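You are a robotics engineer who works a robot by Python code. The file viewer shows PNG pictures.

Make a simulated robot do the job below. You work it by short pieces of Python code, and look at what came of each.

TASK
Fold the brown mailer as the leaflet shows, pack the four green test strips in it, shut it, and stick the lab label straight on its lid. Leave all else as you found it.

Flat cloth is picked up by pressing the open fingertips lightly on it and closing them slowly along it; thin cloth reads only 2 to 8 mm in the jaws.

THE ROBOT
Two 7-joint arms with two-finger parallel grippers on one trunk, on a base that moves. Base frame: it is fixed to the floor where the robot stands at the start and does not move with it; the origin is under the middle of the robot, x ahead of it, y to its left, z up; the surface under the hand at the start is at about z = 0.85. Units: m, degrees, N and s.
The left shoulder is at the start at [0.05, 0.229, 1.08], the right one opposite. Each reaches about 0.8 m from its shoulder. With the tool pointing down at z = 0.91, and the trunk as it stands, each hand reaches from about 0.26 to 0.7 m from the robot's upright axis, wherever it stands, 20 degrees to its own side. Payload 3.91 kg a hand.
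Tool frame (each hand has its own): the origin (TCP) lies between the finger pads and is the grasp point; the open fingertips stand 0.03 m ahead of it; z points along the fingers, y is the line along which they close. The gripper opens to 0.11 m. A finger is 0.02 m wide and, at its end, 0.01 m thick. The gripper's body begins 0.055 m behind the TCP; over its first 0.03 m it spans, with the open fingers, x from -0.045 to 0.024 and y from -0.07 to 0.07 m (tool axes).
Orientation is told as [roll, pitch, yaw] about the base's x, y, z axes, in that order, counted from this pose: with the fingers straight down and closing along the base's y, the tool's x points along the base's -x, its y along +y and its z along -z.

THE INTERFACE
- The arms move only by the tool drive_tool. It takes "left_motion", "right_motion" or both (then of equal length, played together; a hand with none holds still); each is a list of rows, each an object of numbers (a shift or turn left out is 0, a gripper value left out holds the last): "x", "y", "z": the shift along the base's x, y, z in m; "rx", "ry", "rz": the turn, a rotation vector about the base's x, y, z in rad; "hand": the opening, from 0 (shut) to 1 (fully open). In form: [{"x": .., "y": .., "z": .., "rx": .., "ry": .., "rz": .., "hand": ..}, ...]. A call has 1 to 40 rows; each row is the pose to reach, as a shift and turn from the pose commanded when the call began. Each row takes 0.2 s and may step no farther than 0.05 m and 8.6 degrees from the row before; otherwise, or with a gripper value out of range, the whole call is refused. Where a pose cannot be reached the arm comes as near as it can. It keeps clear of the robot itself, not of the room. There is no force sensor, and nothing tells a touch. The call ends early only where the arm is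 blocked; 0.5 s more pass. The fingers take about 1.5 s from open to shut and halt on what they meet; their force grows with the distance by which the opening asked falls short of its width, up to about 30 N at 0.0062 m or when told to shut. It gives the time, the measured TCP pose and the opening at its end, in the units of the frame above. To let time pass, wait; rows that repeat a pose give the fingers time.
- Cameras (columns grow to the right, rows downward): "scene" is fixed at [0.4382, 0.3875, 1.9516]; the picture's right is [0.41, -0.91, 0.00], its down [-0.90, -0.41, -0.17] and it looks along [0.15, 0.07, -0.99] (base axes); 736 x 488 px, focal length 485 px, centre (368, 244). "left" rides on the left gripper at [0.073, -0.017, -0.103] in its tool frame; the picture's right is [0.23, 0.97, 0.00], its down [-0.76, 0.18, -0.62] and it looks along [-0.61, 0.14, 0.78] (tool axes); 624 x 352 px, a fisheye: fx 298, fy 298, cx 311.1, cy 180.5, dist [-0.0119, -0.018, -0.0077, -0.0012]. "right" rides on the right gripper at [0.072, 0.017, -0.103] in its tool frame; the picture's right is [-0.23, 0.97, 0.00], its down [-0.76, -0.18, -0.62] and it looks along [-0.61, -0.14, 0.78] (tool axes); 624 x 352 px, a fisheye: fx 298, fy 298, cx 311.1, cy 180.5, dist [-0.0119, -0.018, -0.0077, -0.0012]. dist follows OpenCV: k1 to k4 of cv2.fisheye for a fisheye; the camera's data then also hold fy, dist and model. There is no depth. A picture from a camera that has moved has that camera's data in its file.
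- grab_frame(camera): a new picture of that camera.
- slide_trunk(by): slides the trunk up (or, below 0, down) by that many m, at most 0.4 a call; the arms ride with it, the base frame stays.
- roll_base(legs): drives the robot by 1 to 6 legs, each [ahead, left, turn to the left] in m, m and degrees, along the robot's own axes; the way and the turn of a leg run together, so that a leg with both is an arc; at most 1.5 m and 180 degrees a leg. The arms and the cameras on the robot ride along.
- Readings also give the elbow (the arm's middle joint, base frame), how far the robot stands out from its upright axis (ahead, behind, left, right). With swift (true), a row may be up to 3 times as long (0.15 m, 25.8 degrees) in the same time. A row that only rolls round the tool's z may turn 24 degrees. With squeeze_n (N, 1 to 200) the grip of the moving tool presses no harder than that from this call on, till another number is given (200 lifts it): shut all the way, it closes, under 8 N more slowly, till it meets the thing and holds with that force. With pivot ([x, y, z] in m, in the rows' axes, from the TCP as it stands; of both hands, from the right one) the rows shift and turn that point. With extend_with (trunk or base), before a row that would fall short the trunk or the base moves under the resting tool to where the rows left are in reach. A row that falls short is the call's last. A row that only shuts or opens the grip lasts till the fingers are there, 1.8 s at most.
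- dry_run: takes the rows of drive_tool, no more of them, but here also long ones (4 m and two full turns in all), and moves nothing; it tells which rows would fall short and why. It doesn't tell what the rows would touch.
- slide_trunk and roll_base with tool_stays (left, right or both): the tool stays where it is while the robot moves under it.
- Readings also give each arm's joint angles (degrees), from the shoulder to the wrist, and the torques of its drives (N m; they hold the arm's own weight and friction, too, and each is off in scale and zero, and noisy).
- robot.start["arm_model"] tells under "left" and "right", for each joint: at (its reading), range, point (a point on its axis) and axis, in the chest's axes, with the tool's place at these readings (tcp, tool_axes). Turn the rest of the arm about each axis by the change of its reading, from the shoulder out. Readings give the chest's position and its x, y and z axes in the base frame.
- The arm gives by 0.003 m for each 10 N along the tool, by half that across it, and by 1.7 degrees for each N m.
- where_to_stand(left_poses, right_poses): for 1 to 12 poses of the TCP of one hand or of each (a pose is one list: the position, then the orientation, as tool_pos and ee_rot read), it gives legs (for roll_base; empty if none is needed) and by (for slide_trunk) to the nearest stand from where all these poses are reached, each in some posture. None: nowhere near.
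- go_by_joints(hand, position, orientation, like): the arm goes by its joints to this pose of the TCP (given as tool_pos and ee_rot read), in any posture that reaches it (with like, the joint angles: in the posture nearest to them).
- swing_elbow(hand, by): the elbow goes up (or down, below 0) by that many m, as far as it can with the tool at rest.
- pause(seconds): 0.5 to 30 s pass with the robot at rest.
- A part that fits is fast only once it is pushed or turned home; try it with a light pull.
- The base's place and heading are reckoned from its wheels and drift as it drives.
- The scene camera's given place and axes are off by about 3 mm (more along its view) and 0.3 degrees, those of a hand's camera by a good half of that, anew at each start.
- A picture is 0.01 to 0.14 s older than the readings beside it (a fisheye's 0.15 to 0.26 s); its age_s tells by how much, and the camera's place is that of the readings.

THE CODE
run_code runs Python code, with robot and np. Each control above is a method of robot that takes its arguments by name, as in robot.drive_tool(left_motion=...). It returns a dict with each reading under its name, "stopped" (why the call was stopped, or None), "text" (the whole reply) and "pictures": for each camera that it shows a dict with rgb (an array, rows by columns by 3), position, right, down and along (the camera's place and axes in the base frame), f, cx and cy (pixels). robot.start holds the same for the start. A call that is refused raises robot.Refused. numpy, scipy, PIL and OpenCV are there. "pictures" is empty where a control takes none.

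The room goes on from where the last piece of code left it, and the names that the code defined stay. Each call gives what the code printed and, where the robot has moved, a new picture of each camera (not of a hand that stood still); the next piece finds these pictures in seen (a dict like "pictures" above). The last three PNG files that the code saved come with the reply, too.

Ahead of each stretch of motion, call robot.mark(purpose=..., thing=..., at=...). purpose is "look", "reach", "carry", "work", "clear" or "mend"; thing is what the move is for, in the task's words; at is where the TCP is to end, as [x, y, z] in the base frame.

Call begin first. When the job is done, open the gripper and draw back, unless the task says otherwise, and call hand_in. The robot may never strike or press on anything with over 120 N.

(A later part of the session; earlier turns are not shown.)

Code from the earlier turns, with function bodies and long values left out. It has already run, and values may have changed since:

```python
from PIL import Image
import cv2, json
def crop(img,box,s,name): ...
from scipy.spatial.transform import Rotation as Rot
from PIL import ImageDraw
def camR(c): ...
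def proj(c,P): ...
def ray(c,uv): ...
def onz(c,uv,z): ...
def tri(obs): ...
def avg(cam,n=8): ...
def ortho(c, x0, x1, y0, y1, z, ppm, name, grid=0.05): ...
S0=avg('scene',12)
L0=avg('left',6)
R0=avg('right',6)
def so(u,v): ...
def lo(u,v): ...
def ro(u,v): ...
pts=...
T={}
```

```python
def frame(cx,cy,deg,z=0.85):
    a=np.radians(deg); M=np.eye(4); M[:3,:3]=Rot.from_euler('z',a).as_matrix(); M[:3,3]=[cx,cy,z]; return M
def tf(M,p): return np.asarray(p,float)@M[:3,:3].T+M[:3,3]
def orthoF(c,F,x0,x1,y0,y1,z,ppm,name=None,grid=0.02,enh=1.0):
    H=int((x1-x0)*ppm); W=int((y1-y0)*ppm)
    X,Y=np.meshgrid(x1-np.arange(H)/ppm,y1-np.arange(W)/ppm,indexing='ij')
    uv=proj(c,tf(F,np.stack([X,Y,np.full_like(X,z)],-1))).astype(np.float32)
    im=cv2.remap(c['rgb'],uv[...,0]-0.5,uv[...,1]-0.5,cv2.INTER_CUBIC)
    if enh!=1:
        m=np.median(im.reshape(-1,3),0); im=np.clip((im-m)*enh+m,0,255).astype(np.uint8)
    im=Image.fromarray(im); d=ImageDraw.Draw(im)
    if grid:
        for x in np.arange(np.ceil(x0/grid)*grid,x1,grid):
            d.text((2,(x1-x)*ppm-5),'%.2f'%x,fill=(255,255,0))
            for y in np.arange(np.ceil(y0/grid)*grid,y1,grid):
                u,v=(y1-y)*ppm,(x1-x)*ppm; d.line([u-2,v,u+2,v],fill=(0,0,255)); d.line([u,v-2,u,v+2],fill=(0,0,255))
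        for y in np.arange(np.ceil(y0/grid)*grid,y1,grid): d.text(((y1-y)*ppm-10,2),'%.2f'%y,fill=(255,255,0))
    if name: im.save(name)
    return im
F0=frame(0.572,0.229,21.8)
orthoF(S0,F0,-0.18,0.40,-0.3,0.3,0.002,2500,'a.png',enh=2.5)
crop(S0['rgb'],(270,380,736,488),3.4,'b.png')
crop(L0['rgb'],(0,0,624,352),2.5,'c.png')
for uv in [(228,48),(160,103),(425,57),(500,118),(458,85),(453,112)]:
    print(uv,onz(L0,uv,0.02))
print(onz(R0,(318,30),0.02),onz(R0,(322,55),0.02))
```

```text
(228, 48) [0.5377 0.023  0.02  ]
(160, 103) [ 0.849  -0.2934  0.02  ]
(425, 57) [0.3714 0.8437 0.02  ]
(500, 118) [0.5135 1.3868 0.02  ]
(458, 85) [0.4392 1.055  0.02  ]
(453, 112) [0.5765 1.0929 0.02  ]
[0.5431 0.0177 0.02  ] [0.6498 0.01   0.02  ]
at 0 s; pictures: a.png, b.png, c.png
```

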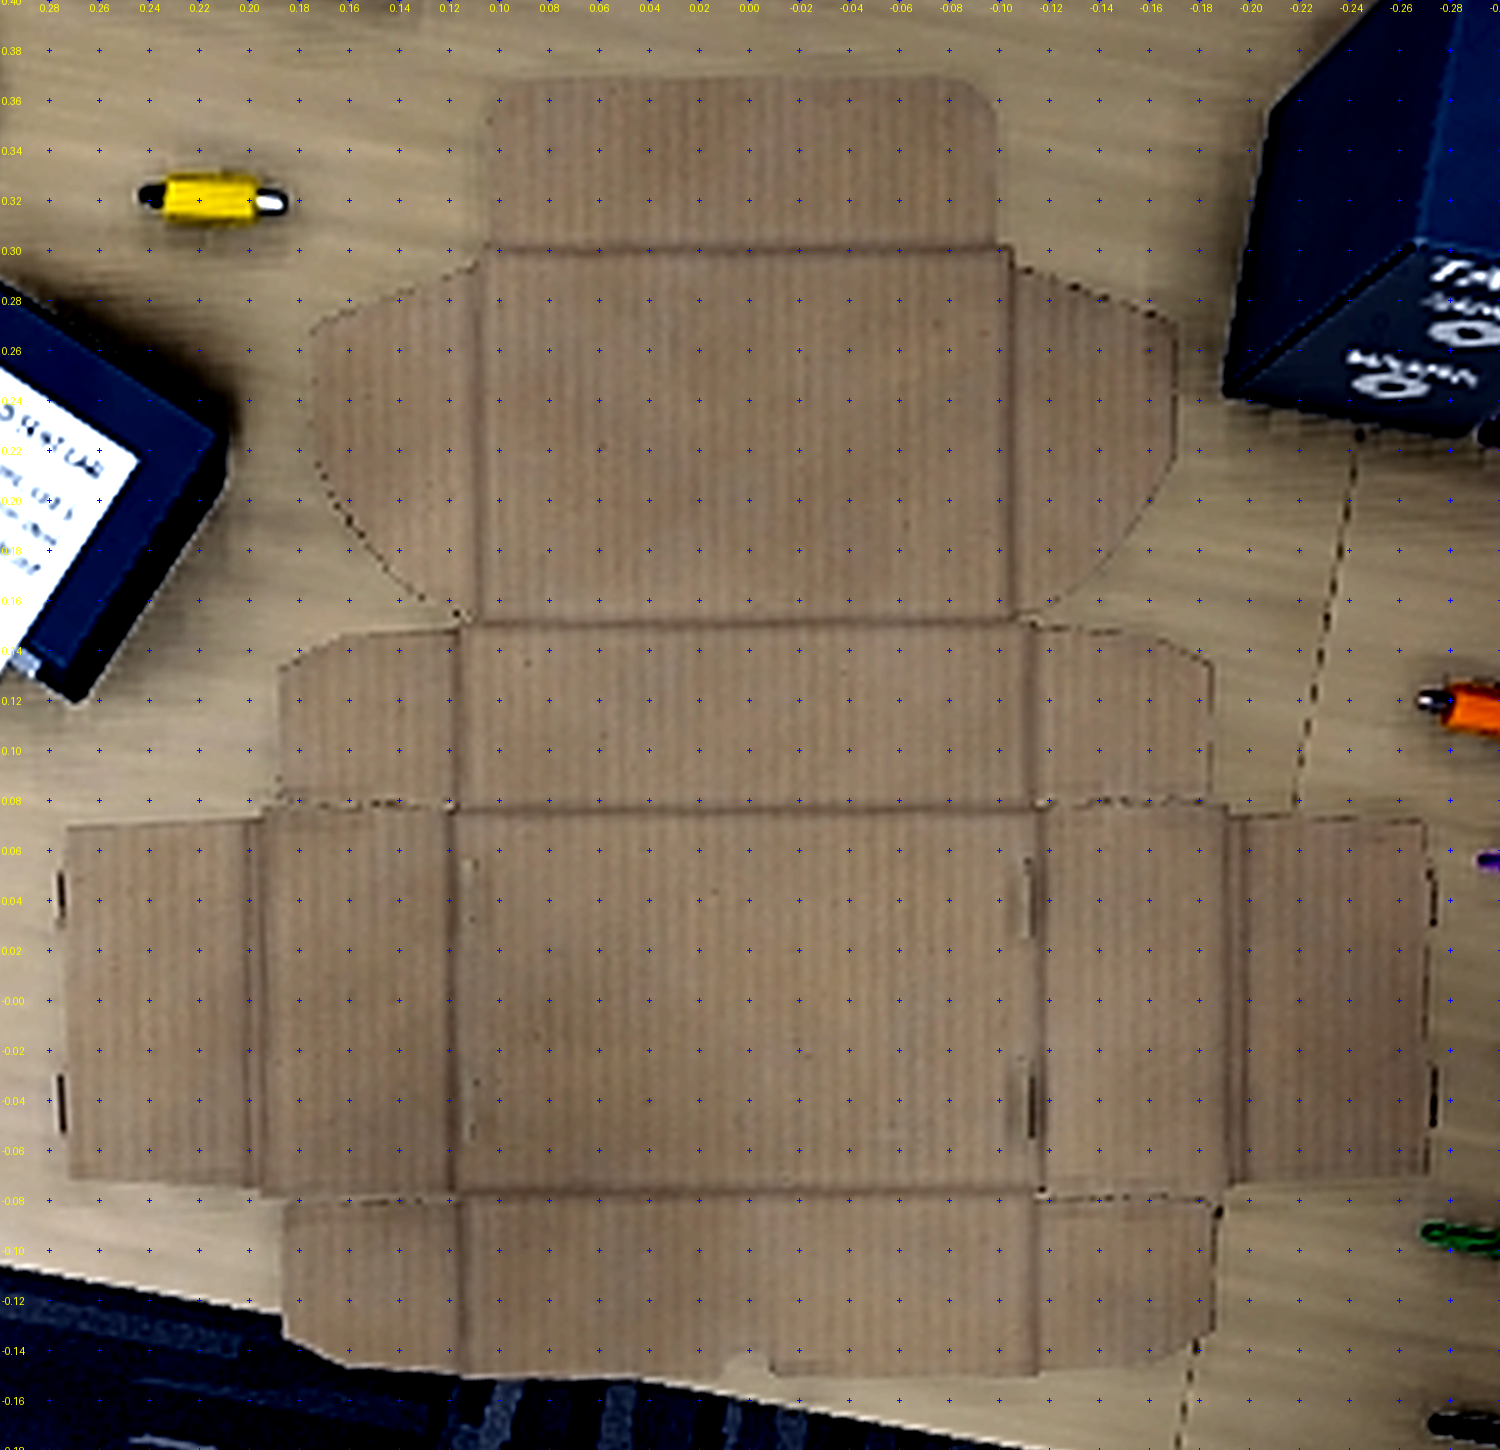

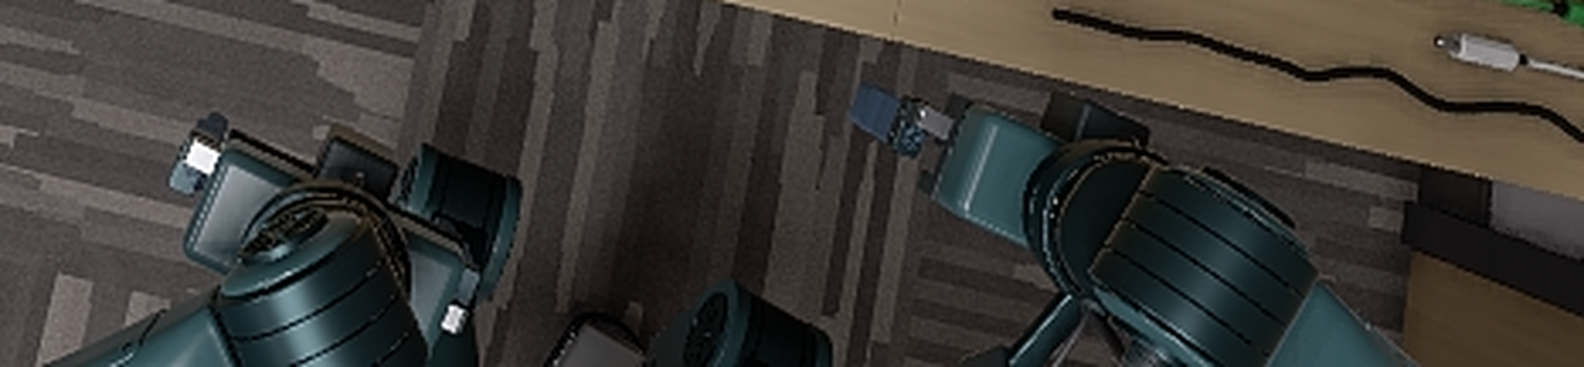

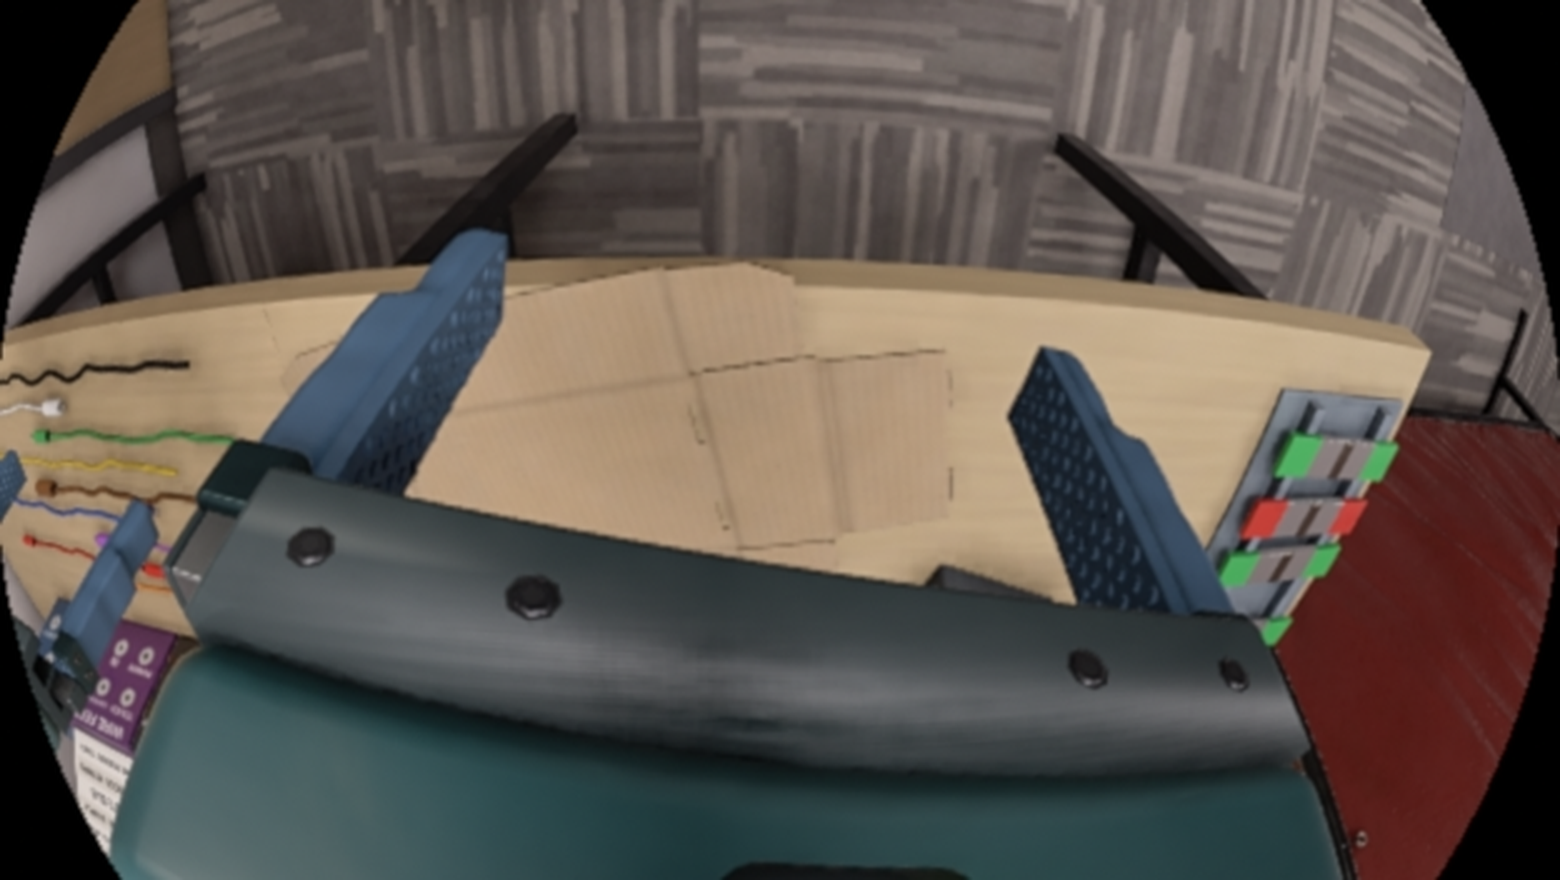

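```python
lib = r'''
from scipy.spatial.transform import Slerp
from scipy.optimize import least_squares
D=np.radians
R0m=np.diag([-1.,1,-1])
def Rz(a): return Rot.from_euler('z',a,degrees=True).as_matrix()
def Ry(a): return Rot.from_euler('y',a,degrees=True).as_matrix()
def Rx(a): return Rot.from_euler('x',a,degrees=True).as_matrix()
def ori(psi,tau,rho=0): return Rz(psi)@Ry(-tau)@Rz(rho)@R0m
def mk(R,p):
    M=np.eye(4); M[:3,:3]=R; M[:3,3]=p; return M
def tip(p,R,off=(0,0,0.03)):
    return mk(R,np.asarray(p,float)-R@np.asarray(off,float))
def about(p,axis,deg):
    R=Rot.from_rotvec(D(deg)*np.asarray(axis,float)/np.linalg.norm(axis)).as_matrix(); p=np.asarray(p,float)
    return mk(R,p-R@p)
def Tr(x,y,z): return mk(np.eye(3),[x,y,z])
def readpose(r,h): return mk(Rot.from_euler('xyz',r[h+'_ee_rot'],degrees=True).as_matrix()@R0m,r[h+'_tool_pos'])
def topose(M): return list(M[:3,3])+list(Rot.from_matrix(M[:3,:3]@R0m).as_euler('xyz',degrees=True))
inv=np.linalg.inv
# ---- blank model: X back, Y left, Z up; hinges at height ZH
ZH=0.001
BX=0.0765; BY=0.118; WH=0.0738; EY=0.114; LY=0.107; HX=0.1505; TX=0.3003
def panels(a):
    g=lambda k:a.get(k,0.)
    I=np.eye(4); out={}
    def P(l): return np.array([[x,y,ZH] for x,y in l])
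    out['base']=(I,P([(-BX,-BY),(BX,-BY),(BX,BY),(-BX,BY)]))
    MF=about([-BX,0,ZH],[0,1,0],g('F')); MB=about([BX,0,ZH],[0,-1,0],g('B'))
    out['front']=(MF,P([(-BX,-EY),(-BX,EY),(-BX-WH,EY),(-BX-WH,-EY)]))
    out['back']=(MB,P([(BX,-EY),(HX,-EY),(HX,EY),(BX,EY)]))
    MH=MB@about([HX,0,ZH],[0,-1,0],g('H'))
    out['lid']=(MH,P([(HX,-LY),(TX,-LY),(TX,LY),(HX,LY)]))
    out['tuck']=(MH@about([TX,0,ZH],[0,-1,0],g('K')),P([(TX,-0.102),(0.352,-0.101),(0.364,-0.095),(0.369,-0.083),(0.369,0.083),(0.364,0.095),(0.352,0.101),(TX,0.102)]))
    for s,n in((1,'L'),(-1,'R')):
        ax=[s,0,0]
        for sx,m,M in((-1,'F',MF),(1,'B',MB)):
            out['e'+m+n]=(M@about([0,s*EY,ZH],ax,g('e'+m+n)),P([(sx*0.080,s*EY),(sx*0.080,s*0.186),(sx*0.133,s*0.186),(sx*0.146,s*0.163),(sx*0.149,s*EY)]))
        MS=about([0,s*BY,ZH],ax,g('S'+n)); MT=MS@about([0,s*0.193,ZH],ax,g('T'+n)); MI=MT@about([0,s*0.1995,ZH],ax,g('I'+n))
        out['out'+n]=(MS,P([(-0.0775,s*BY),(0.0775,s*BY),(0.0775,s*0.193),(-0.0775,s*0.193)]))
        out['top'+n]=(MT,P([(-0.0735,s*0.193),(0.0735,s*0.193),(0.0735,s*0.1995),(-0.0735,s*0.1995)]))
        out['in'+n]=(MI,P([(-0.0735,s*0.1995),(0.0735,s*0.1995),(0.0705,s*0.2715),(-0.0705,s*0.2715)]))
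        out['d'+n]=(MH@about([0,s*LY,ZH],ax,g('D'+n)),P([(0.154,s*LY),(0.160,s*0.124),(0.175,s*0.143),(0.195,s*0.161),(0.218,s*0.173),(0.269,s*0.173),(0.295,s*LY)]))
    return out
def overlay(c,F,a,name=None,box=None,s=3,col=(255,0,0),extra=(),only=None,gain=1.0):
    rgb=c['rgb']
    if gain!=1: rgb=np.clip(rgb*gain,0,255).astype(np.uint8)
    im=Image.fromarray(rgb)
    if box is None: box=(0,0,im.width,im.height)
    im=im.crop(box); im=im.resize((int(im.width*s),int(im.height*s)),Image.BICUBIC); d=ImageDraw.Draw(im)
    def line(p,q,col):
        uv=proj(c,np.linspace(p,q,24)); 
        if (uv<-5e3).any(): return
        uv=(uv-np.array(box[:2]))*s
        for i in range(0,23,2): d.line([*uv[i],*uv[i+1]],fill=col)
    if a is not None:
        for k,(M,P) in panels(a).items():
            if only and k not in only: continue
            W=tf(F@M,P)
            for i in range(len(W)): line(W[i],W[(i+1)%len(W)],col)
    for p,q in extra: line(np.array(p),np.array(q),(0,255,255))
    if name: im.save(name)
    return im
# ---- hand model as boxes (lo,hi) in tool axes
def handboxes(w,h):
    cy=-0.017 if h=='left' else 0.017
    B={}
    for s,n in((1,'p'),(-1,'m')):
        y=sorted([s*w/2,s*(w/2+0.010)]); B['f'+n]=([-0.01,y[0],-0.005],[0.01,y[1],0.03])
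        y=sorted([s*w/2,s*(w/2+0.016)]); B['r'+n]=([-0.011,y[0],-0.055],[0.011,y[1],-0.005])
    B['body']=([-0.045,-0.07,-0.085],[0.024,0.07,-0.055])
    B['body2']=([-0.05,-0.072,-0.125],[0.035,0.072,-0.085])
    B['cam']=([0.035,cy-0.025,-0.14],[0.095,cy+0.025,-0.09])
    B['wrist']=([-0.05,-0.05,-0.24],[0.05,0.05,-0.125])
    return B
def boxpts(lo,hi,step=0.004):
    ax=[np.linspace(l,u,max(2,int(np.ceil((u-l)/step))+1)) for l,u in zip(lo,hi)]
    G=np.stack(np.meshgrid(*ax,indexing='ij'),-1).reshape(-1,3)
    on=((np.abs(G-np.array(lo))<1e-9)|(np.abs(G-np.array(hi))<1e-9)).any(1)
    return G[on]
from matplotlib.path import Path as MPath
_pp={}
def panelpts(k,P,step=0.003):
    if k not in _pp:
        lo=P.min(0); hi=P.max(0)
        G=np.stack(np.meshgrid(np.arange(lo[0],hi[0],step),np.arange(lo[1],hi[1],step)),-1).reshape(-1,2)
        G=G[MPath(P[:,:2]).contains_points(G)]
        E=np.concatenate([np.linspace(P[i],P[(i+1)%len(P)],int(np.linalg.norm(P[i]-P[(i+1)%len(P)])/0.001)+2) for i in range(len(P))])
        _pp[k]=np.concatenate([np.c_[G,np.full(len(G),ZH)],E])
    return _pp[k]
def sdbox(q,lo,hi):
    c=(np.array(lo)+hi)/2; e=(np.array(hi)-lo)/2; d=np.abs(q-c)-e
    return np.linalg.norm(np.maximum(d,0),axis=1)+np.minimum(d.max(1),0)
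def clear(Mh,w,h,a,G=np.eye(4),only=None,parts=None):
    """distances hand part - panel (box frame; G moves the whole blank)"""
    res={}; B=handboxes(w,h); Mi=inv(Mh)
    for k,(M,P) in panels(a).items():
        if only and k not in only: continue
        q=tf(Mi@G@M,panelpts(k,P))
        for n,(lo,hi) in B.items():
            if parts and n not in parts: continue
            res[(n,k)]=float(sdbox(q,lo,hi).min())-0.001
    return res
def near(res,lim=0.01): return {k[0]+'/'+k[1]:round(v*1000,1) for k,v in sorted(res.items(),key=lambda x:x[1]) if v<lim}
def lowest(Mh,w,h,xmin=-9):
    o={}
    for n,(lo,hi) in handboxes(w,h).items():
        q=tf(Mh,boxpts(lo,hi,0.005)); q=q[q[:,0]>xmin]
        if len(q): o[n]=q[:,2].min()
    return o
def handhand(Ml,wl,Mr,wr):
    best=(9,None)
    for n,(lo,hi) in handboxes(wl,'left').items():
        q=tf(inv(Mr)@Ml,boxpts(lo,hi,0.008))
        for m,(l2,h2) in handboxes(wr,'right').items():
            v=sdbox(q,l2,h2).min()
            if v<best[0]: best=(round(float(v),4),n+'/'+m)
    return best
# ---- arm model
AM=robot.start['arm_model']
def fk(h,q,full=False):
    m=AM[h]; M=np.eye(4); pts=[]
    for i in range(7):
        pts.append(tf(M,m['point'][i])); M=M@about(m['point'][i],m['axis'][i],q[i]-m['at'][i])
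    U,_,V=np.linalg.svd(np.array(m['tool_axes']).T)
    E=M@mk(U@V,m['tcp'])
    return (E,np.array(pts)) if full else E
def ik(h,M,q0,wq=1e-4):
    lo,hi=np.array(AM[h]['range']).T; q0=np.clip(q0,lo+1.1,hi-1.1); mid=(lo+hi)/2
    def f(q):
        E=fk(h,q); return np.r_[E[:3,3]-M[:3,3],0.2*Rot.from_matrix(E[:3,:3]@M[:3,:3].T).as_rotvec(),wq*0.1*(q-q0)]
    s=least_squares(f,q0,bounds=(lo+1,hi-1),max_nfev=60); r=f(s.x)
    return s.x,float(np.linalg.norm(r[:6]))
'''
open('lib.py','w').write(lib)
try:
    exec(lib)
except Exception as e: print('ERR',e)
F0=frame(0.5715,0.230,21.8,0.85)
overlay(S0,F0,{},'a.png',(320,130,600,385),4.5)
for h in('left','right'):
    E,p=fk(h,AM[h]['at'],True); print(p, np.linalg.norm(p[3]-p[1]),np.linalg.norm(p[5]-p[3]),np.linalg.norm(E[:3,3]-p[5]))
# table edge
E=np.array([onz(S0,uv,0.85) for uv in [(139.0,300.5),(250,326),(330,344.5),(533,391.5),(736,438)]]);print(E)
r=robot.dry_run(left_motion=[dict(x=0.2,y=-0.1,z=-0.2)]); print(r)
```

```text
ERR No module named 'matplotlib'
Traceback (most recent call last):
  File "code6", line 143, in <module>
    E,p=fk(h,AM[h]['at'],True); print(p, np.linalg.norm(p[3]-p[1]),np.linalg.norm(p[5]-p[3]),np.linalg.norm(E[:3,3]-p[5]))
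        ^^
NameError: name 'fk' is not defined
at 0 s; pictures: a.png
```

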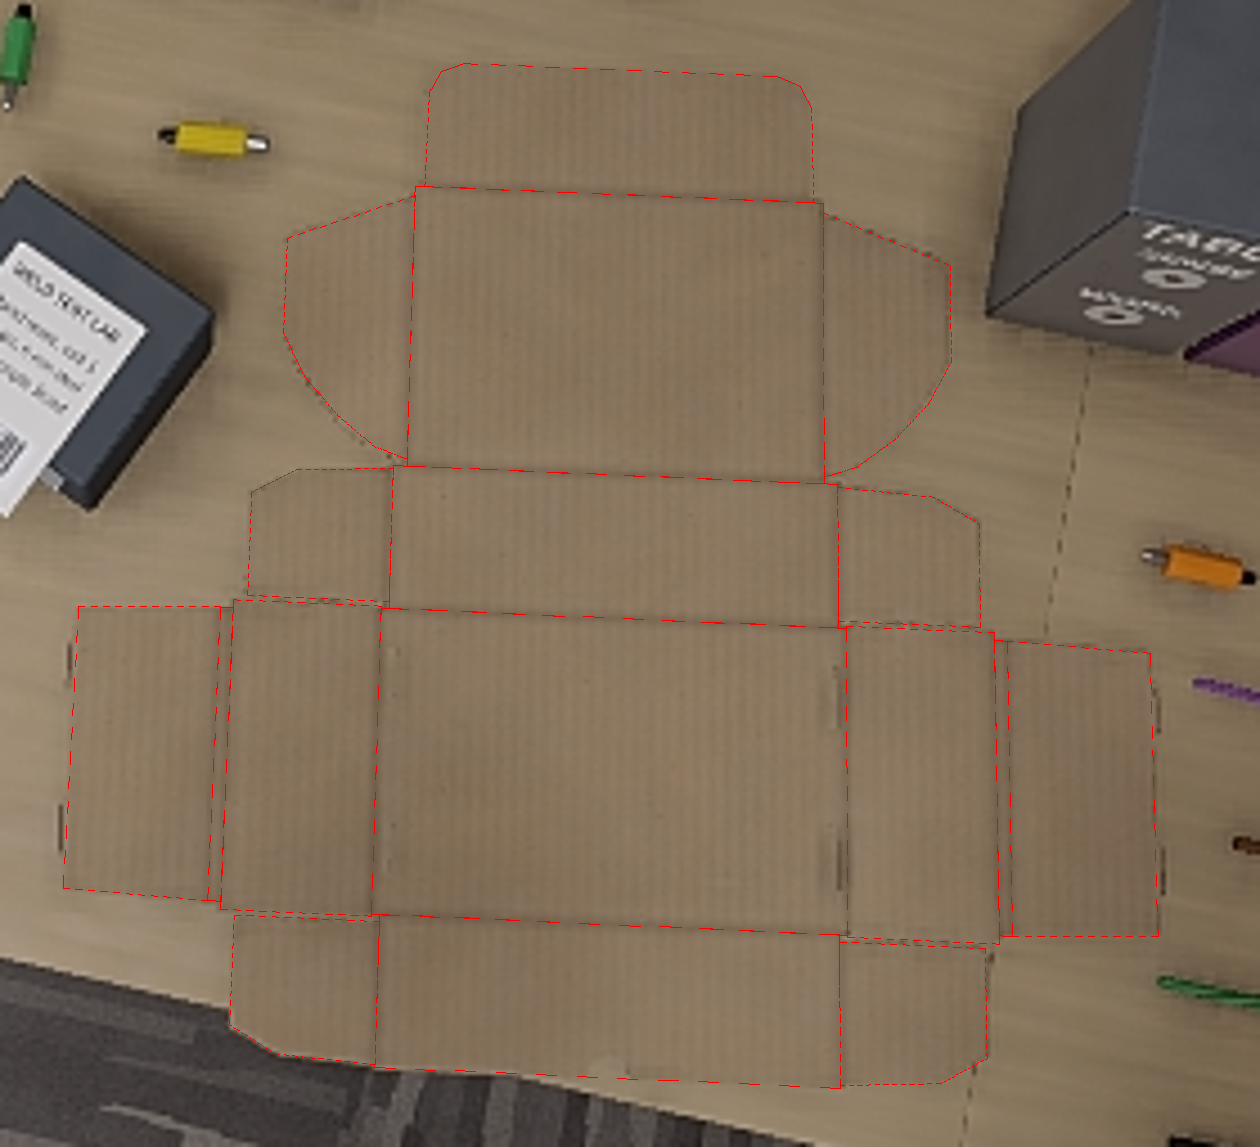

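```python
lib=lib.replace("from matplotlib.path import Path as MPath\n","").replace("G=G[MPath(P[:,:2]).contains_points(G)]","cn=(P[:,:2]*1000).astype(np.float32); G=G[[cv2.pointPolygonTest(cn,(float(x*1000),float(y*1000)),False)>=0 for x,y in G]]")
open('lib.py','w').write(lib); exec(lib)
for h in('left','right'):
    E,p=fk(h,AM[h]['at'],True); print(np.linalg.norm(p[3]-p[1]),np.linalg.norm(p[5]-p[3]),np.linalg.norm(E[:3,3]-p[5]))
# table edge: subpixel from brightness
g=S0['rgb'].astype(float); val=g[...,0]-g[...,2]*0.8
E=[]
for u in list(range(150,360,6))+list(range(470,520,5)):
    v0=int(300.5+(u-139)*0.2305); col=val[v0-6:v0+7,u]; hi=col[:3].mean(); lo_=col[-3:].mean()
    v=v0-6+np.clip((col-lo_)/(hi-lo_),0,1).sum(); E.append(onz(S0,(u+0.5,v),0.85))
E=np.array(E); A=np.polyfit(E[:,1],E[:,0],1); print(A,np.degrees(np.arctan(-A[0])),np.std(np.polyval(A,E[:,1])-E[:,0]))
TH=np.degrees(np.arctan(-A[0])); EN=A[1]*np.cos(D(TH)); print(TH,EN)
# dispenser
def sc_(u,v): return (S0,(130+u/5,90+v/5))
for nm,o in {'top back right':[sc_(1186,548),ro(1390,800)],'label BR':[sc_(1113,568),ro(1436,757)],'label BL':[sc_(974,468),ro(1497,757)],'top back left':[sc_(976,396),ro(1490,798)],'label FR':[sc_(958,775),ro(1519,531)],'bot front right':[sc_(1053,768),ro(1382,502)]}.items():
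    print(nm,tri(o))
r=robot.dry_run(left_motion=[dict(x=0.2,y=-0.1,z=-0.2)]); print(r)
r=robot.dry_run(left_motion=[dict(x=0.14,y=-0.2,z=0)]); print(r)
```

```text
0.310641932134089 0.300619410550949 0.19000005263157166
0.31062829877524034 0.30061440417917434 0.19000005263157166
[-0.2049  0.4573] 11.57834224991053 0.0002903099829232613
11.57834224991053 0.4480427870071183
top back right (array([0.6862, 0.5028, 0.9192]), [0.7066285305809541, 0.7448138456954517])
label BR (array([0.6639, 0.5275, 0.9238]), [0.61684815347684, 0.6348486868674931])
label BL (array([0.6794, 0.6022, 0.9237]), [0.8562144088593772, 0.8017321462295145])
top back left (array([0.7098, 0.6161, 0.9214]), [1.0936955452383093, 1.0042677923686112])
label FR (array([0.5512, 0.5496, 0.9287]), [1.369088688277244, 1.384812815858467])
bot front right (array([0.5817, 0.5234, 0.8503]), [0.9847564255669164, 1.0447082688686902])
{'stopped': None, 'text': 'every row is in reach', 'every row is in reach': '', 'pictures': {}}
{'stopped': None, 'text': 'left hand would fall short: row 1 (row 1: joint 2 at its end (1 is at the shoulder); short by 0.013 m and 0.0 degrees; another posture of the arm reaches the last pose; with extend_with the robot looks for a place from which the rows are in reach)', 'left hand would fall short': 'row 1 (row 1: joint 2 at its end (1 is at the shoulder); short by 0.013 m and 0.0 degrees; another posture of the arm reaches the last pose; with extend_with the robot looks for a place from which the rows are in reach)', 'pictures': {}}
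at 0 s; pictures: scene
```

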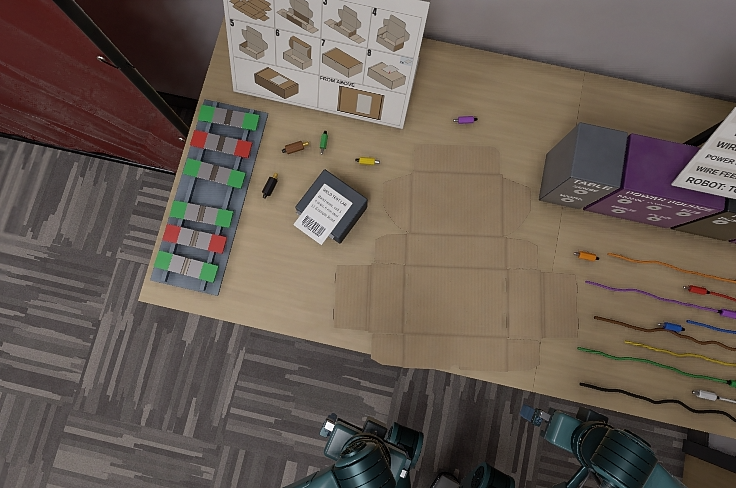

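```python
lib2 = r'''
from scipy.interpolate import PchipInterpolator, CubicSpline
def ang(A,B): return np.degrees(Rot.from_matrix(A[:3,:3]@B[:3,:3].T).magnitude())
def path(W,v=0.04,om=7.5,ease=(1,1),n=None,dw=0.02):
    """W: list of (M,w), first = start. rows of (M,w) along a smooth curve through them."""
    Ms=[m for m,_ in W]; ws=[w for _,w in W]
    seg=[max(np.linalg.norm(Ms[i+1][:3,3]-Ms[i][:3,3])/v,ang(Ms[i+1],Ms[i])/om,abs(ws[i+1]-ws[i])/dw,1e-3) for i in range(len(W)-1)]
    t=np.r_[0,np.cumsum(seg)]
    Q=Rot.from_matrix([m[:3,:3] for m in Ms]).as_quat()
    for i in range(1,len(Q)):
        if Q[i]@Q[i-1]<0: Q[i]*=-1
    Y=np.c_[[m[:3,3] for m in Ms],Q,ws]
    f=PchipInterpolator(t,Y)
    tt=np.linspace(0,t[-1],600); y=f(tt); R=Rot.from_quat(y[:,3:7])
    ds=np.maximum.reduce([np.linalg.norm(np.diff(y[:,:3],axis=0),axis=1)/v,np.degrees((R[1:]*R[:-1].inv()).magnitude())/om,np.abs(np.diff(y[:,7]))/dw])+1e-9
    s=np.r_[0,np.cumsum(ds)]
    N=n or max(1,int(np.ceil(s[-1]+0.5*ease[0]+0.7*ease[1]-1e-6)))
    wt=np.ones(N)
    if N>=3:
        if ease[0]: wt[0]=0.5
        if ease[1]: wt[-1]=0.45; wt[-2]=0.85
    u=np.cumsum(wt)/wt.sum()*s[-1]; y=f(np.interp(u,s,tt))
    return [(mk(Rot.from_quat(r[3:7]).as_matrix(),r[:3]),float(r[7])) for r in y]
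def torows(C,L):
    out=[]
    for M,w in L:
        d=M[:3,3]-C[:3,3]; r=Rot.from_matrix(M[:3,:3]@C[:3,:3].T).as_rotvec()
        out.append(dict(x=float(d[0]),y=float(d[1]),z=float(d[2]),rx=float(r[0]),ry=float(r[1]),rz=float(r[2]),hand=float(np.clip(w/0.11,0,1))))
    return out
def pad(l,r):
    if l and r:
        n=max(len(l),len(r)); l=l+[l[-1]]*(n-len(l)); r=r+[r[-1]]*(n-len(r))
    return l,r
def dry(left=None,right=None):
    left,right=pad(left,right); kw={}
    n=len(left or right); idx=list(range(n)) if n<=40 else [int(round(i)) for i in np.linspace(0,n-1,40)]
    if left: kw['left_motion']=torows(CMD['left'],[left[i] for i in idx])
    if right: kw['right_motion']=torows(CMD['right'],[right[i] for i in idx])
    return robot.dry_run(**kw)['text']
def report(r):
    global LAST
    LAST=r
    s='t=%.1f stopped=%s'%(r['time'],r['stopped'])
    for h in('left','right'):
        M=readpose(r,h); e=(M[:3,3]-CMD[h][:3,3])*1000
        s+='\n %s err mm %s %.1fdeg open %.4f q %s tq %s'%(h,np.round(e,1),ang(M,CMD[h]),r[h+'_opening'],np.round(r[h+'_joint angles']).astype(int),np.round(r[h+'_joint torques'],1))
    print(s)
    if r['stopped']: print(r['text'])
def go(left=None,right=None,quiet=False,**kw):
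    left,right=pad(left,right); n=len(left or right); k=int(np.ceil(n/40)); b=[int(round(i*n/k)) for i in range(k+1)]
    for i in range(k):
        a={}
        if left: a['left_motion']=torows(CMD['left'],left[b[i]:b[i+1]])
        if right: a['right_motion']=torows(CMD['right'],right[b[i]:b[i+1]])
        r=robot.drive_tool(**a,**kw)
        for h,L in(('left',left),('right',right)):
            if L:
                if r['stopped']: CMD[h]=readpose(r,h); WID[h]=r[h+'_opening']
                else: CMD[h],WID[h]=L[b[i+1]-1]
        if r['stopped']: break
    if not quiet or r['stopped']: report(r)
    globals()['LAST']=r
    return r
def cur(h): return (CMD[h],WID[h])
def inF(F,L): return [(F@m,w) for m,w in L]
def mark(purpose,thing,M): robot.mark(purpose=purpose,thing=thing,at=[float(x) for x in (M[:3,3] if np.ndim(M)==2 else M)])
def grab(c): return robot.grab_frame(camera=c)['pictures'][c]
'''
open('lib2.py','w').write(lib2); exec(lib2)
CMD={h:readpose(robot.start,h) for h in('left','right')}; WID={'left':0.11,'right':0.11}
TF=frame(EN*np.cos(D(TH)),EN*np.sin(D(TH)),TH,0.85)   # table frame: origin on the edge
print(inv(TF)@F0)
F1=TF@Tr(0.045,0.145,0)
LOW=(0.01,0,0.03)
def holdA(dz=0): return tip([-0.029,0.03,0.002+dz],ori(-45,40),LOW)
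def lidpose(th,r=0.14,y=-0.12,rho=-90,tau=80,G=np.eye(4)):
    p=tf(G@about([BX,0,ZH],[0,-1,0],th),[BX+r,y,-0.012]); return tip(p,ori(90,tau,rho))
RB0=frame(-0.0024,0.0036,0,0)
for st in (-0.38,-0.41):
  for rho in(-90,180):
    RB=F1@Tr(st,0,-0.85); G=RB0@inv(RB)
    L=[(G@F0@holdA(0.05),0.09),(G@F0@holdA(),0.09),(G@F1@holdA(),0.09),(G@F1@about([-0.045,0,0],[0,-1,0],18)@holdA(),0.09)]
    Rr=[(G@F1@Tr(-0.05,-0.08,0.1)@lidpose(25,rho=rho),0),(G@F1@Tr(0,-0.08,0)@lidpose(25,rho=rho),0)]+[(G@F1@lidpose(t,rho=rho),0) for t in(25,45,70,90,110,125)]
    print(st,rho,dry(L,Rr))
```

```text
[[ 0.9841 -0.1775  0.      0.158 ]
 [ 0.1775  0.9841  0.      0.1106]
 [ 0.      0.      1.      0.    ]
 [ 0.      0.      0.      1.    ]]
-0.38 -90 left hand would fall short: row 1, 2, 3, 4, 5, 6, 7, 8 (row 1: joint 1, 2 at its end (1 is at the shoulder); short by 0.043 m and 5.0 degrees; the last pose is in reach with the trunk moved by 0.05 m; with extend_with the robot looks for a place from which the rows are in reach)
right hand would fall short: row 2, 3 (row 2: joint 7 at its end (1 is at the shoulder); short by 0.012 m and 0.0 degrees; another posture of the arm reaches the last pose; with extend_with the robot looks for a place from which the rows are in reach)
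-0.38 180 left hand would fall short: row 1, 2, 3, 4, 5, 6, 7, 8 (row 1: joint 1, 2 at its end (1 is at the shoulder); short by 0.043 m and 5.0 degrees; the last pose is in reach with the trunk moved by 0.05 m; with extend_with the robot looks for a place from which the rows are in reach)
-0.41 -90 left hand would fall short: row 1, 2, 3, 4, 5, 6, 7, 8 (row 1: joint 1, 2 at its end (1 is at the shoulder); short by 0.051 m and 6.0 degrees; the last pose is in reach with the trunk moved by 0.05 m; with extend_with the robot looks for a place from which the rows are in reach)
right hand would fall short: row 2, 3 (row 2: joint 7 at its end (1 is at the shoulder); short by 0.045 m and 0.0 degrees; another posture of the arm reaches the last pose; with extend_with the robot looks for a place from which the rows are in reach)
-0.41 180 left hand would fall short: row 1, 2, 3, 4, 5, 6, 7, 8 (row 1: joint 1, 2 at its end (1 is at the shoulder); short by 0.051 m and 6.0 degrees; the last pose is in reach with the trunk moved by 0.05 m; with extend_with the robot looks for a place from which the rows are in reach)
at 0 s; pictures: scene
```

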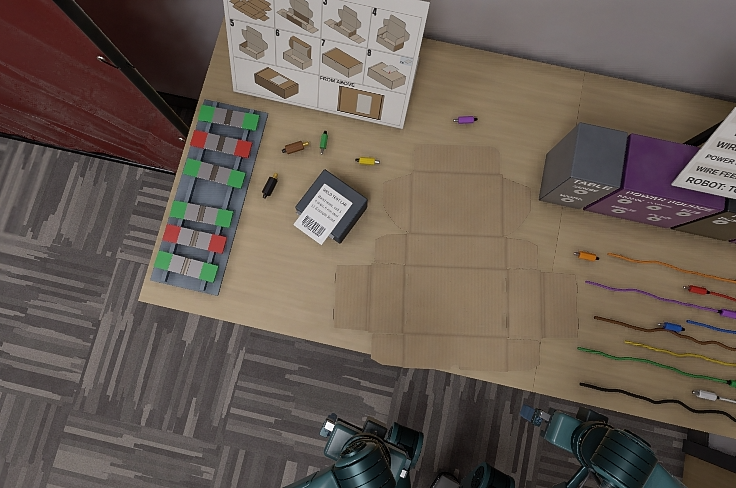

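```python
for h in('left','right'):
    m=AM[h]; M=np.eye(4)
    for i in range(7):
        print(h,i,np.round(tf(M,m['point'][i]),4),np.round(M[:3,:3]@m['axis'][i],3)); M=M@about(m['point'][i],m['axis'][i],-m['at'][i])
    print(np.round(fk(h,np.zeros(7)),3))
```

```text
left 0 [0.05   0.1646 0.    ] [ 0. -1.  0.]
left 1 [0.05  0.229 0.   ] [1. 0. 0.]
left 2 [ 0.05   0.229 -0.093] [-0.  0.  1.]
left 3 [ 0.0701  0.229  -0.31  ] [ 0. -1.  0.]
left 4 [ 0.0501  0.229  -0.4059] [-0.  0.  1.]
left 5 [ 0.0502  0.2289 -0.6099] [ 0. -1.  0.]
left 6 [ 0.0502  0.2289 -0.6649] [-0.  0.  1.]
[[-1.    -0.     0.     0.05 ]
 [-0.     1.    -0.     0.229]
 [-0.    -0.    -1.    -0.8  ]
 [ 0.     0.     0.     1.   ]]
right 0 [ 0.05   -0.1646  0.    ] [ 0. -1.  0.]
right 1 [ 0.05  -0.229  0.   ] [-1.  0. -0.]
right 2 [ 0.05  -0.229 -0.093] [-0.  0. -1.]
right 3 [ 0.07  -0.229 -0.31 ] [-0. -1.  0.]
right 4 [ 0.0499 -0.229  -0.406 ] [ 0.  0. -1.]
right 5 [ 0.05   -0.229  -0.6099] [-0. -1.  0.]
right 6 [ 0.0499 -0.2291 -0.6649] [ 0. -0. -1.]
[[-1.    -0.     0.     0.05 ]
 [-0.     1.    -0.    -0.229]
 [-0.    -0.    -1.    -0.8  ]
 [ 0.     0.     0.     1.   ]]
at 0 s; pictures: none, as the robot has not moved
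```

```python
lib3=r'''
RNG=np.array(AM['left']['range'])
def ikall(h,M,step=5):
    """M in chest frame -> list of (swivel, q, elbow, margin); swivel 0 = elbow down, + = outward"""
    s=1 if h=='left' else -1
    S=np.array([0.05,s*0.229,0]); W=M[:3,3]-0.19*M[:3,2]; d=W-S; L=np.linalg.norm(d)
    e=np.array([0.02,0,-0.31]); f=np.array([-0.02,0,-0.30]); l1,l2=np.linalg.norm(e),np.linalg.norm(f)
    c=(L*L-l1*l1-l2*l2)/(2*l1*l2)
    if abs(c)>1: return []
    q4=np.degrees(np.arccos(c)+np.arctan(0.02/0.31)+np.arctan(0.02/0.30))
    w0=e+Ry(-q4)@f; a0=w0/L; b0=e-a0*(e@a0); b0/=np.linalg.norm(b0); A0=np.c_[a0,b0,np.cross(a0,b0)]
    a=d/L; dn=np.array([-0.3,0,-1.]); dn=dn-a*(dn@a); dn/=np.linalg.norm(dn); sd=np.cross(a,dn)*s
    out=[]
    for sw in range(-180,180,step):
        b=np.cos(D(sw))*dn+np.sin(D(sw))*sd; Rs=np.c_[a,b,np.cross(a,b)]@A0.T
        e1=Rot.from_matrix(Rs).as_euler('YXZ',degrees=True)
        Rw=(Rs@Ry(-q4)).T@M[:3,:3]@R0m
        e2=Rot.from_matrix(Rw).as_euler('ZYZ',degrees=True)
        wrap=lambda x:(x+180)%360-180
        for u in(e1,[e1[0]+180,180-e1[1],e1[2]+180]):
            for v in(e2,[e2[0]+180,-e2[1],e2[2]+180]):
                q=wrap(np.array([-u[0],s*u[1],s*u[2],q4,s*v[0],-v[1],s*v[2]]))
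                mg=np.minimum(q-RNG[:,0],RNG[:,1]-q).min()
                if mg>0: out.append((sw,q,S+Rs@e,mg))
    return out
def summary(h,M,tag=''):
    o=ikall(h,M); fam={}
    for sw,q,el,mg in o: fam.setdefault(('A' if q[1]<90 else 'B')+('+' if q[5]>0 else '-'),[]).append((mg,sw,q,el))
    s=tag
    for k,v in sorted(fam.items()):
        b=max(v,key=lambda x:x[0]); sws=[x[1] for x in v]
        s+=' | %s sw %d..%d best %d mg %d q %s'%(k,min(sws),max(sws),b[1],b[0],np.round(b[2]).astype(int).tolist())
    print(s)
'''
open('lib3.py','w').write(lib3); exec(lib3)
import warnings; warnings.filterwarnings('ignore')
summary('left',fk('left',AM['left']['at']),'startL'); summary('right',fk('right',AM['right']['at']),'startR')
print([ (o[0]) for o in ikall('left',fk('left',AM['left']['at']),2) if np.abs(o[1]-AM['left']['at']).max()<3])
st=-0.40
C=inv(F1@Tr(st,0,1.08-0.85))
summary('left',C@F0@holdA(),'holdA0'); summary('left',C@F1@holdA(),'holdA1'); summary('left',C@F1@about([-0.045,0,0],[0,-1,0],18)@holdA(),'seesaw')
summary('left',C@F1@tip([0,0.05,0],ori(0,0)),'vert0')
summary('left',C@F1@tip([0,0.05,0],ori(-45,0)),'vert-45')
summary('left',C@F1@tip([0,0.05,0],ori(-90,20)),'vert-90')
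for rho in(-90,180):
  for t in(20,70,120): summary('right',C@F1@lidpose(t,rho=rho),'lid %d %d'%(rho,t))
for psi,tau,rho in((45,45,0),(60,50,0),(30,45,0),(70,70,-90),(45,45,-45)):
  summary('right',C@F1@tip([-0.13,-0.06,-0.03],ori(psi,tau,rho)),'front0 %d %d %d'%(psi,tau,rho))
  summary('right',C@F1@tip([-0.04,-0.06,0.05],ori(psi,tau,rho)),'front1')
```

```text
startL | B+ sw 75..120 best 100 mg 18 q [16, 129, 16, 120, -40, 96, -147] | B- sw 75..120 best 100 mg 18 q [16, 129, 16, 120, 140, -96, 33]
startR | A+ sw -180..175 best 145 mg 28 q [137, 6, -112, 80, -41, 87, -117] | A- sw 95..170 best 140 mg 26 q [134, 7, -108, 80, 135, -89, 65]
[88, 90]
holdA0 | A+ sw 25..160 best 90 mg 29 q [77, 29, -87, 115, -133, 67, -124] | A- sw -5..160 best 60 mg 29 q [51, 22, -58, 115, 36, -84, 36]
holdA1 | A+ sw 30..150 best 35 mg 5 q [23, 18, -37, 138, -150, 100, -165] | A- sw -10..155 best 15 mg 5 q [13, 2, -27, 138, 19, -108, -3]
seesaw
vert0 | A+ sw 70..165 best 115 mg 36 q [104, 23, -107, 107, -81, 75, -99] | A- sw 70..165 best 115 mg 36 q [104, 23, -107, 107, 99, -75, 81]
vert-45 | A+ sw 70..165 best 105 mg 28 q [95, 25, -98, 107, -87, 83, -143] | A- sw 70..165 best 115 mg 36 q [104, 23, -107, 107, 99, -75, 36]
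vert-90 | A+ sw 40..150 best 130 mg 16 q [120, 29, -130, 114, -63, 40, 155] | A- sw 40..150 best 80 mg 29 q [72, 38, -73, 114, 85, -81, -17]
lid -90 20 | A+ sw -145..140 best 125 mg 16 q [85, 24, -129, 35, 26, 81, 155] | A- sw -145..140 best 50 mg 29 q [63, 24, -47, 35, 131, -86, -3]
lid -90 70 | A+ sw -150..130 best 15 mg 20 q [44, 20, -6, 77, -78, 94, -151] | A- sw -150..130 best 45 mg 37 q [51, 37, -33, 77, 126, -77, 22] | B+ sw 135..135 best 135 mg 1 q [-64, 145, 29, 77, 39, 70, 147] | B- sw 135..135 best 135 mg 1 q [-64, 145, 29, 77, -141, -70, -33]
lid -90 120 | A+ sw -10..115 best 30 mg 30 q [24, 35, -6, 109, -66, 81, -142] | A- sw -10..115 best 35 mg 35 q [25, 39, -9, 109, 117, -77, 37] | B+ sw 110..145 best 125 mg 16 q [-49, 129, 22, 109, 32, 55, 141] | B- sw 115..145 best 125 mg 16 q [-49, 129, 22, 109, -148, -55, -39]
lid 180 20 | A+ sw -145..140 best 75 mg 33 q [70, 27, -74, 35, -25, 81, -100] | A- sw -145..140 best 50 mg 29 q [63, 24, -47, 35, 131, -86, 87]
lid 180 70 | A+ sw -150..130 best 90 mg 52 q [84, 50, -93, 77, -9, 62, -94] | A- sw -150..130 best 45 mg 37 q [51, 37, -33, 77, 126, -77, 112] | B+ sw 135..135 best 135 mg 1 q [-64, 145, 29, 77, 39, 70, -123] | B- sw 135..135 best 135 mg 1 q [-64, 145, 29, 77, -141, -70, 57]
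lid 180 120 | A+ sw -10..115 best 35 mg 35 q [25, 39, -9, 109, -63, 77, -53] | A- sw -10..115 best 35 mg 35 q [25, 39, -9, 109, 117, -77, 127] | B+ sw 110..145 best 125 mg 16 q [-49, 129, 22, 109, 32, 55, -129] | B- sw 115..145 best 125 mg 16 q [-49, 129, 22, 109, -148, -55, 51]
front0 45 45 0
front1
front0 60 50 0
front1 | A+ sw 0..125 best 0 mg 0 q [11, -3, -5, 143, -139, 114, 156] | A- sw 0..125 best 0 mg 0 q [11, -3, -5, 143, 41, -114, -24] | B+ sw 110..140 best 110 mg 0 q [-65, 123, 52, 143, -133, 28, -130] | B- sw 110..140 best 110 mg 0 q [-65, 123, 52, 143, 47, -28, 50]
front0 30 45 0
front1
front0 70 70 -90 | A+ sw -20..115 best -20 mg 2 q [-26, -20, 15, 142, -118, 103, -162] | A- sw -20..115 best -20 mg 2 q [-26, -20, 15, 142, 62, -103, 18]
front1 | A+ sw -25..115 best -15 mg 7 q [2, -12, 12, 137, -119, 107, -137] | A- sw -25..115 best -15 mg 7 q [2, -12, 12, 137, 61, -107, 43] | B+ sw 115..145 best 125 mg 7 q [-56, 128, 23, 137, 95, 22, 74] | B- sw 115..145 best 125 mg 7 q [-56, 128, 23, 137, -85, -22, -106]
front0 45 45 -45
front1
at 0 s; pictures: none, as the robot has not moved
```

```python
def fastmg(h,M):
    o=[x for x in ikall(h,M,15) if x[1][1]<85 and x[1][5]>10 and 15<=x[0]<=135]
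    if not o: return -10
    b=max(o,key=lambda x:x[3]); return min(b[3],b[1][3]-15)
def score(poses,X,Y,hd,dz):
    C=inv(mk(Rz(hd),[X,Y,0.23+dz])); return [fastmg(h,C@M) for h,M in poses]
def holdA(dz=0,Y0=0.02,psi=-45,tau=38): return tip([-0.029,Y0,0.002+dz],ori(psi,tau),LOW)
SS=lambda a:about([-0.045,0,0],[0,-1,0],a)
P1=[('left',inv(F1)@F0@holdA()),('left',holdA()),('left',SS(17)@holdA())]+[('right',lidpose(t,rho=180)) for t in(15,125)]
res=[]
for X in(-0.38,-0.41,-0.44):
  for Y in(0,0.05):
    for hd in(0,12,24):
      for dz in(0,0.05):
        s=score(P1,X,Y,hd,dz); res.append((min(s),X,Y,hd,dz,np.round(s)))
for r_ in sorted(res,key=lambda x:-x[0])[:10]: print(r_)
P2=[('left',tip([0,0.06,0],ori(0,0))),('right',tip([-0.13,-0.05,-0.03],ori(45,45,-45))),('right',tip([-0.04,-0.05,0.05],ori(45,45,-45))),('right',tip([-0.1,-0.17,0.02],ori(0,0))),('right',tip([0.1,-0.165,0.03],ori(90,55,-90))),('right',tip([-0.06,-0.245,-0.03],ori(20,45,-20))),('right',tip([0,-0.17,0.13],ori(0,0)))]
res=[]
for X in(-0.44,-0.47,-0.50,-0.53):
  for Y in(0,0.05):
    for hd in(0,12):
      for dz in(0,0.05,0.1):
        s=score(P2,X,Y,hd,dz); res.append((min(s),X,Y,hd,dz,np.round(s)))
for r_ in sorted(res,key=lambda x:-x[0])[:10]: print(r_)
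```

```text
(np.float64(16.66863864217521), -0.44, 0, 24, 0, array([17., 31., 17., 39., 26.]))
(np.float64(13.982108230897666), -0.41, 0, 24, 0, array([20., 29., 14., 46., 20.]))
(np.float64(12.02948148360889), -0.44, 0, 12, 0, array([32., 25., 12., 18., 33.]))
(np.float64(11.532268973653913), -0.38, 0.05, 24, 0, array([13., 27., 12., 42., 21.]))
(np.float64(11.099169775258645), -0.41, 0.05, 24, 0, array([11., 27., 14., 37., 26.]))
(np.float64(10.995529108468531), -0.38, 0, 24, 0, array([22., 23., 11., 50., 15.]))
(np.float64(10.656475157009709), -0.41, 0.05, 12, 0, array([25., 24., 11., 29., 31.]))
(np.float64(9.361165083325204), -0.44, 0, 24, 0.05, array([16., 32.,  9., 30., 29.]))
(np.float64(9.233557462524118), -0.38, 0.05, 12, 0, array([27., 19.,  9., 39., 25.]))
(np.float64(9.07567268987458), -0.41, 0, 12, 0, array([34., 19.,  9., 36., 26.]))
(np.float64(13.893774325314439), -0.5, 0.05, 0, 0.1, array([33., 14., 21., 29., 14., 23., 34.]))
(np.float64(9.523180597867736), -0.47, 0.05, 0, 0.1, array([35., 10., 15., 22., 15., 19., 35.]))
(np.float64(9.052854458931904), -0.53, 0.05, 12, 0.1, array([ 9., 11., 17., 25., 17., 23., 26.]))
(np.float64(8.65619363085878), -0.53, 0, 0, 0.05, array([36., 13., 25., 35.,  9., 20., 27.]))
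(np.float64(7.584126330364484), -0.5, 0, 0, 0.05, array([36.,  8., 19., 28.,  8., 15., 28.]))
(np.float64(7.174342198922091), -0.5, 0.05, 12, 0.1, array([15.,  7., 11., 19., 16., 18., 26.]))
(np.float64(7.0864281160492055), -0.5, 0.05, 0, 0.05, array([34.,  7., 17., 27., 11., 18., 29.]))
(np.float64(6.461386585383451), -0.53, 0, 0, 0, array([33.,  9., 24., 34.,  6., 15., 28.]))
(np.float64(6.375686075817384), -0.53, 0, 12, 0.1, array([19.,  6., 18., 26., 14., 16., 30.]))
(np.float64(5.619349025328688), -0.44, 0.05, 0, 0.1, array([37.,  6.,  9., 16., 16., 15., 34.]))
at 0 s; pictures: none, as the robot has not moved
```

```python
def basepose(r=None):
    x,y,h=(r or LAST)['robot x, y, heading']; return frame(x,y,h,0)
def leg(A,B):
    d=inv(A)@B; th=np.arctan2(d[1,0],d[0,0])
    V=np.eye(2) if abs(th)<1e-4 else np.array([[np.sin(th),-(1-np.cos(th))],[1-np.cos(th),np.sin(th)]])/th
    a,l=np.linalg.solve(V,d[:2,3]); return [float(a),float(l),float(np.degrees(th))]
def sync(r,hs=('left','right')):
    for h in hs: CMD[h]=readpose(r,h)
def chest(r=None):
    r=r or LAST; return mk(np.array(r['chest axes']).T,r['chest position'])
LAST=robot.start
tgt=F1@mk(Rz(18),[-0.43,0,-0.85]); lg=leg(basepose(),tgt); print(lg)
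hov=F0@holdA(0.07)
mark('reach','brown mailer',hov)
r=robot.roll_base(legs=[lg]); sync(r); report(r); print(r['robot x, y, heading'],r['chest position'],r['stands out'])
o=[x for x in ikall('left',inv(chest())@hov) if x[1][1]<85 and x[1][5]>0]
for x in o[::2]: print(x[0],np.round(x[1]),round(x[3]))
```

```text
[0.07327784023607938, 0.13868282315220115, 29.578342249910534]
t=2.2 stopped=None
 left err mm [0. 0. 0.] 0.0deg open 0.1099 q [   9  120   28  120  -44  103 -140] tq [ 4.4  7.5  4.  -3.1 -0.   0.1  0. ]
 right err mm [0. 0. 0.] 0.0deg open 0.1096 q [ 109    7  -74   80  -73  111 -102] tq [13.9  0.   8.1 -2.3 -0.   0.1  0.4]
[0.037, 0.1548, 30.8] [0.0348, 0.1547, 1.0794] [0.461, 0.295, 0.567, 0.313]
40 [  54.  -15.  -46.   88. -150.   93. -169.] 3
50 [  60.  -11.  -52.   88. -142.   89. -164.] 8
60 [  65.   -7.  -59.   88. -136.   85. -158.] 14
70 [  71.   -4.  -65.   88. -129.   80. -154.] 18
80 [  78.   -1.  -72.   88. -123.   74. -149.] 22
90 [  84.    0.  -80.   88. -117.   68. -146.] 23
100 [  91.    1.  -87.   88. -111.   61. -142.] 24
110 [  98.    1.  -95.   88. -105.   55. -140.] 24
120 [ 105.    0. -102.   88. -100.   48. -138.] 23
130 [ 111.   -2. -109.   88.  -93.   41. -137.] 21
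140 [ 117.   -4. -116.   88.  -86.   34. -137.] 19
150 [ 123.   -8. -123.   88.  -77.   27. -139.] 15
160 [ 129.  -12. -129.   88.  -65.   20. -145.] 11
170 [ 134.  -16. -135.   88.  -45.   15. -158.] 7
at 2 s; pictures: scene, right, left
```

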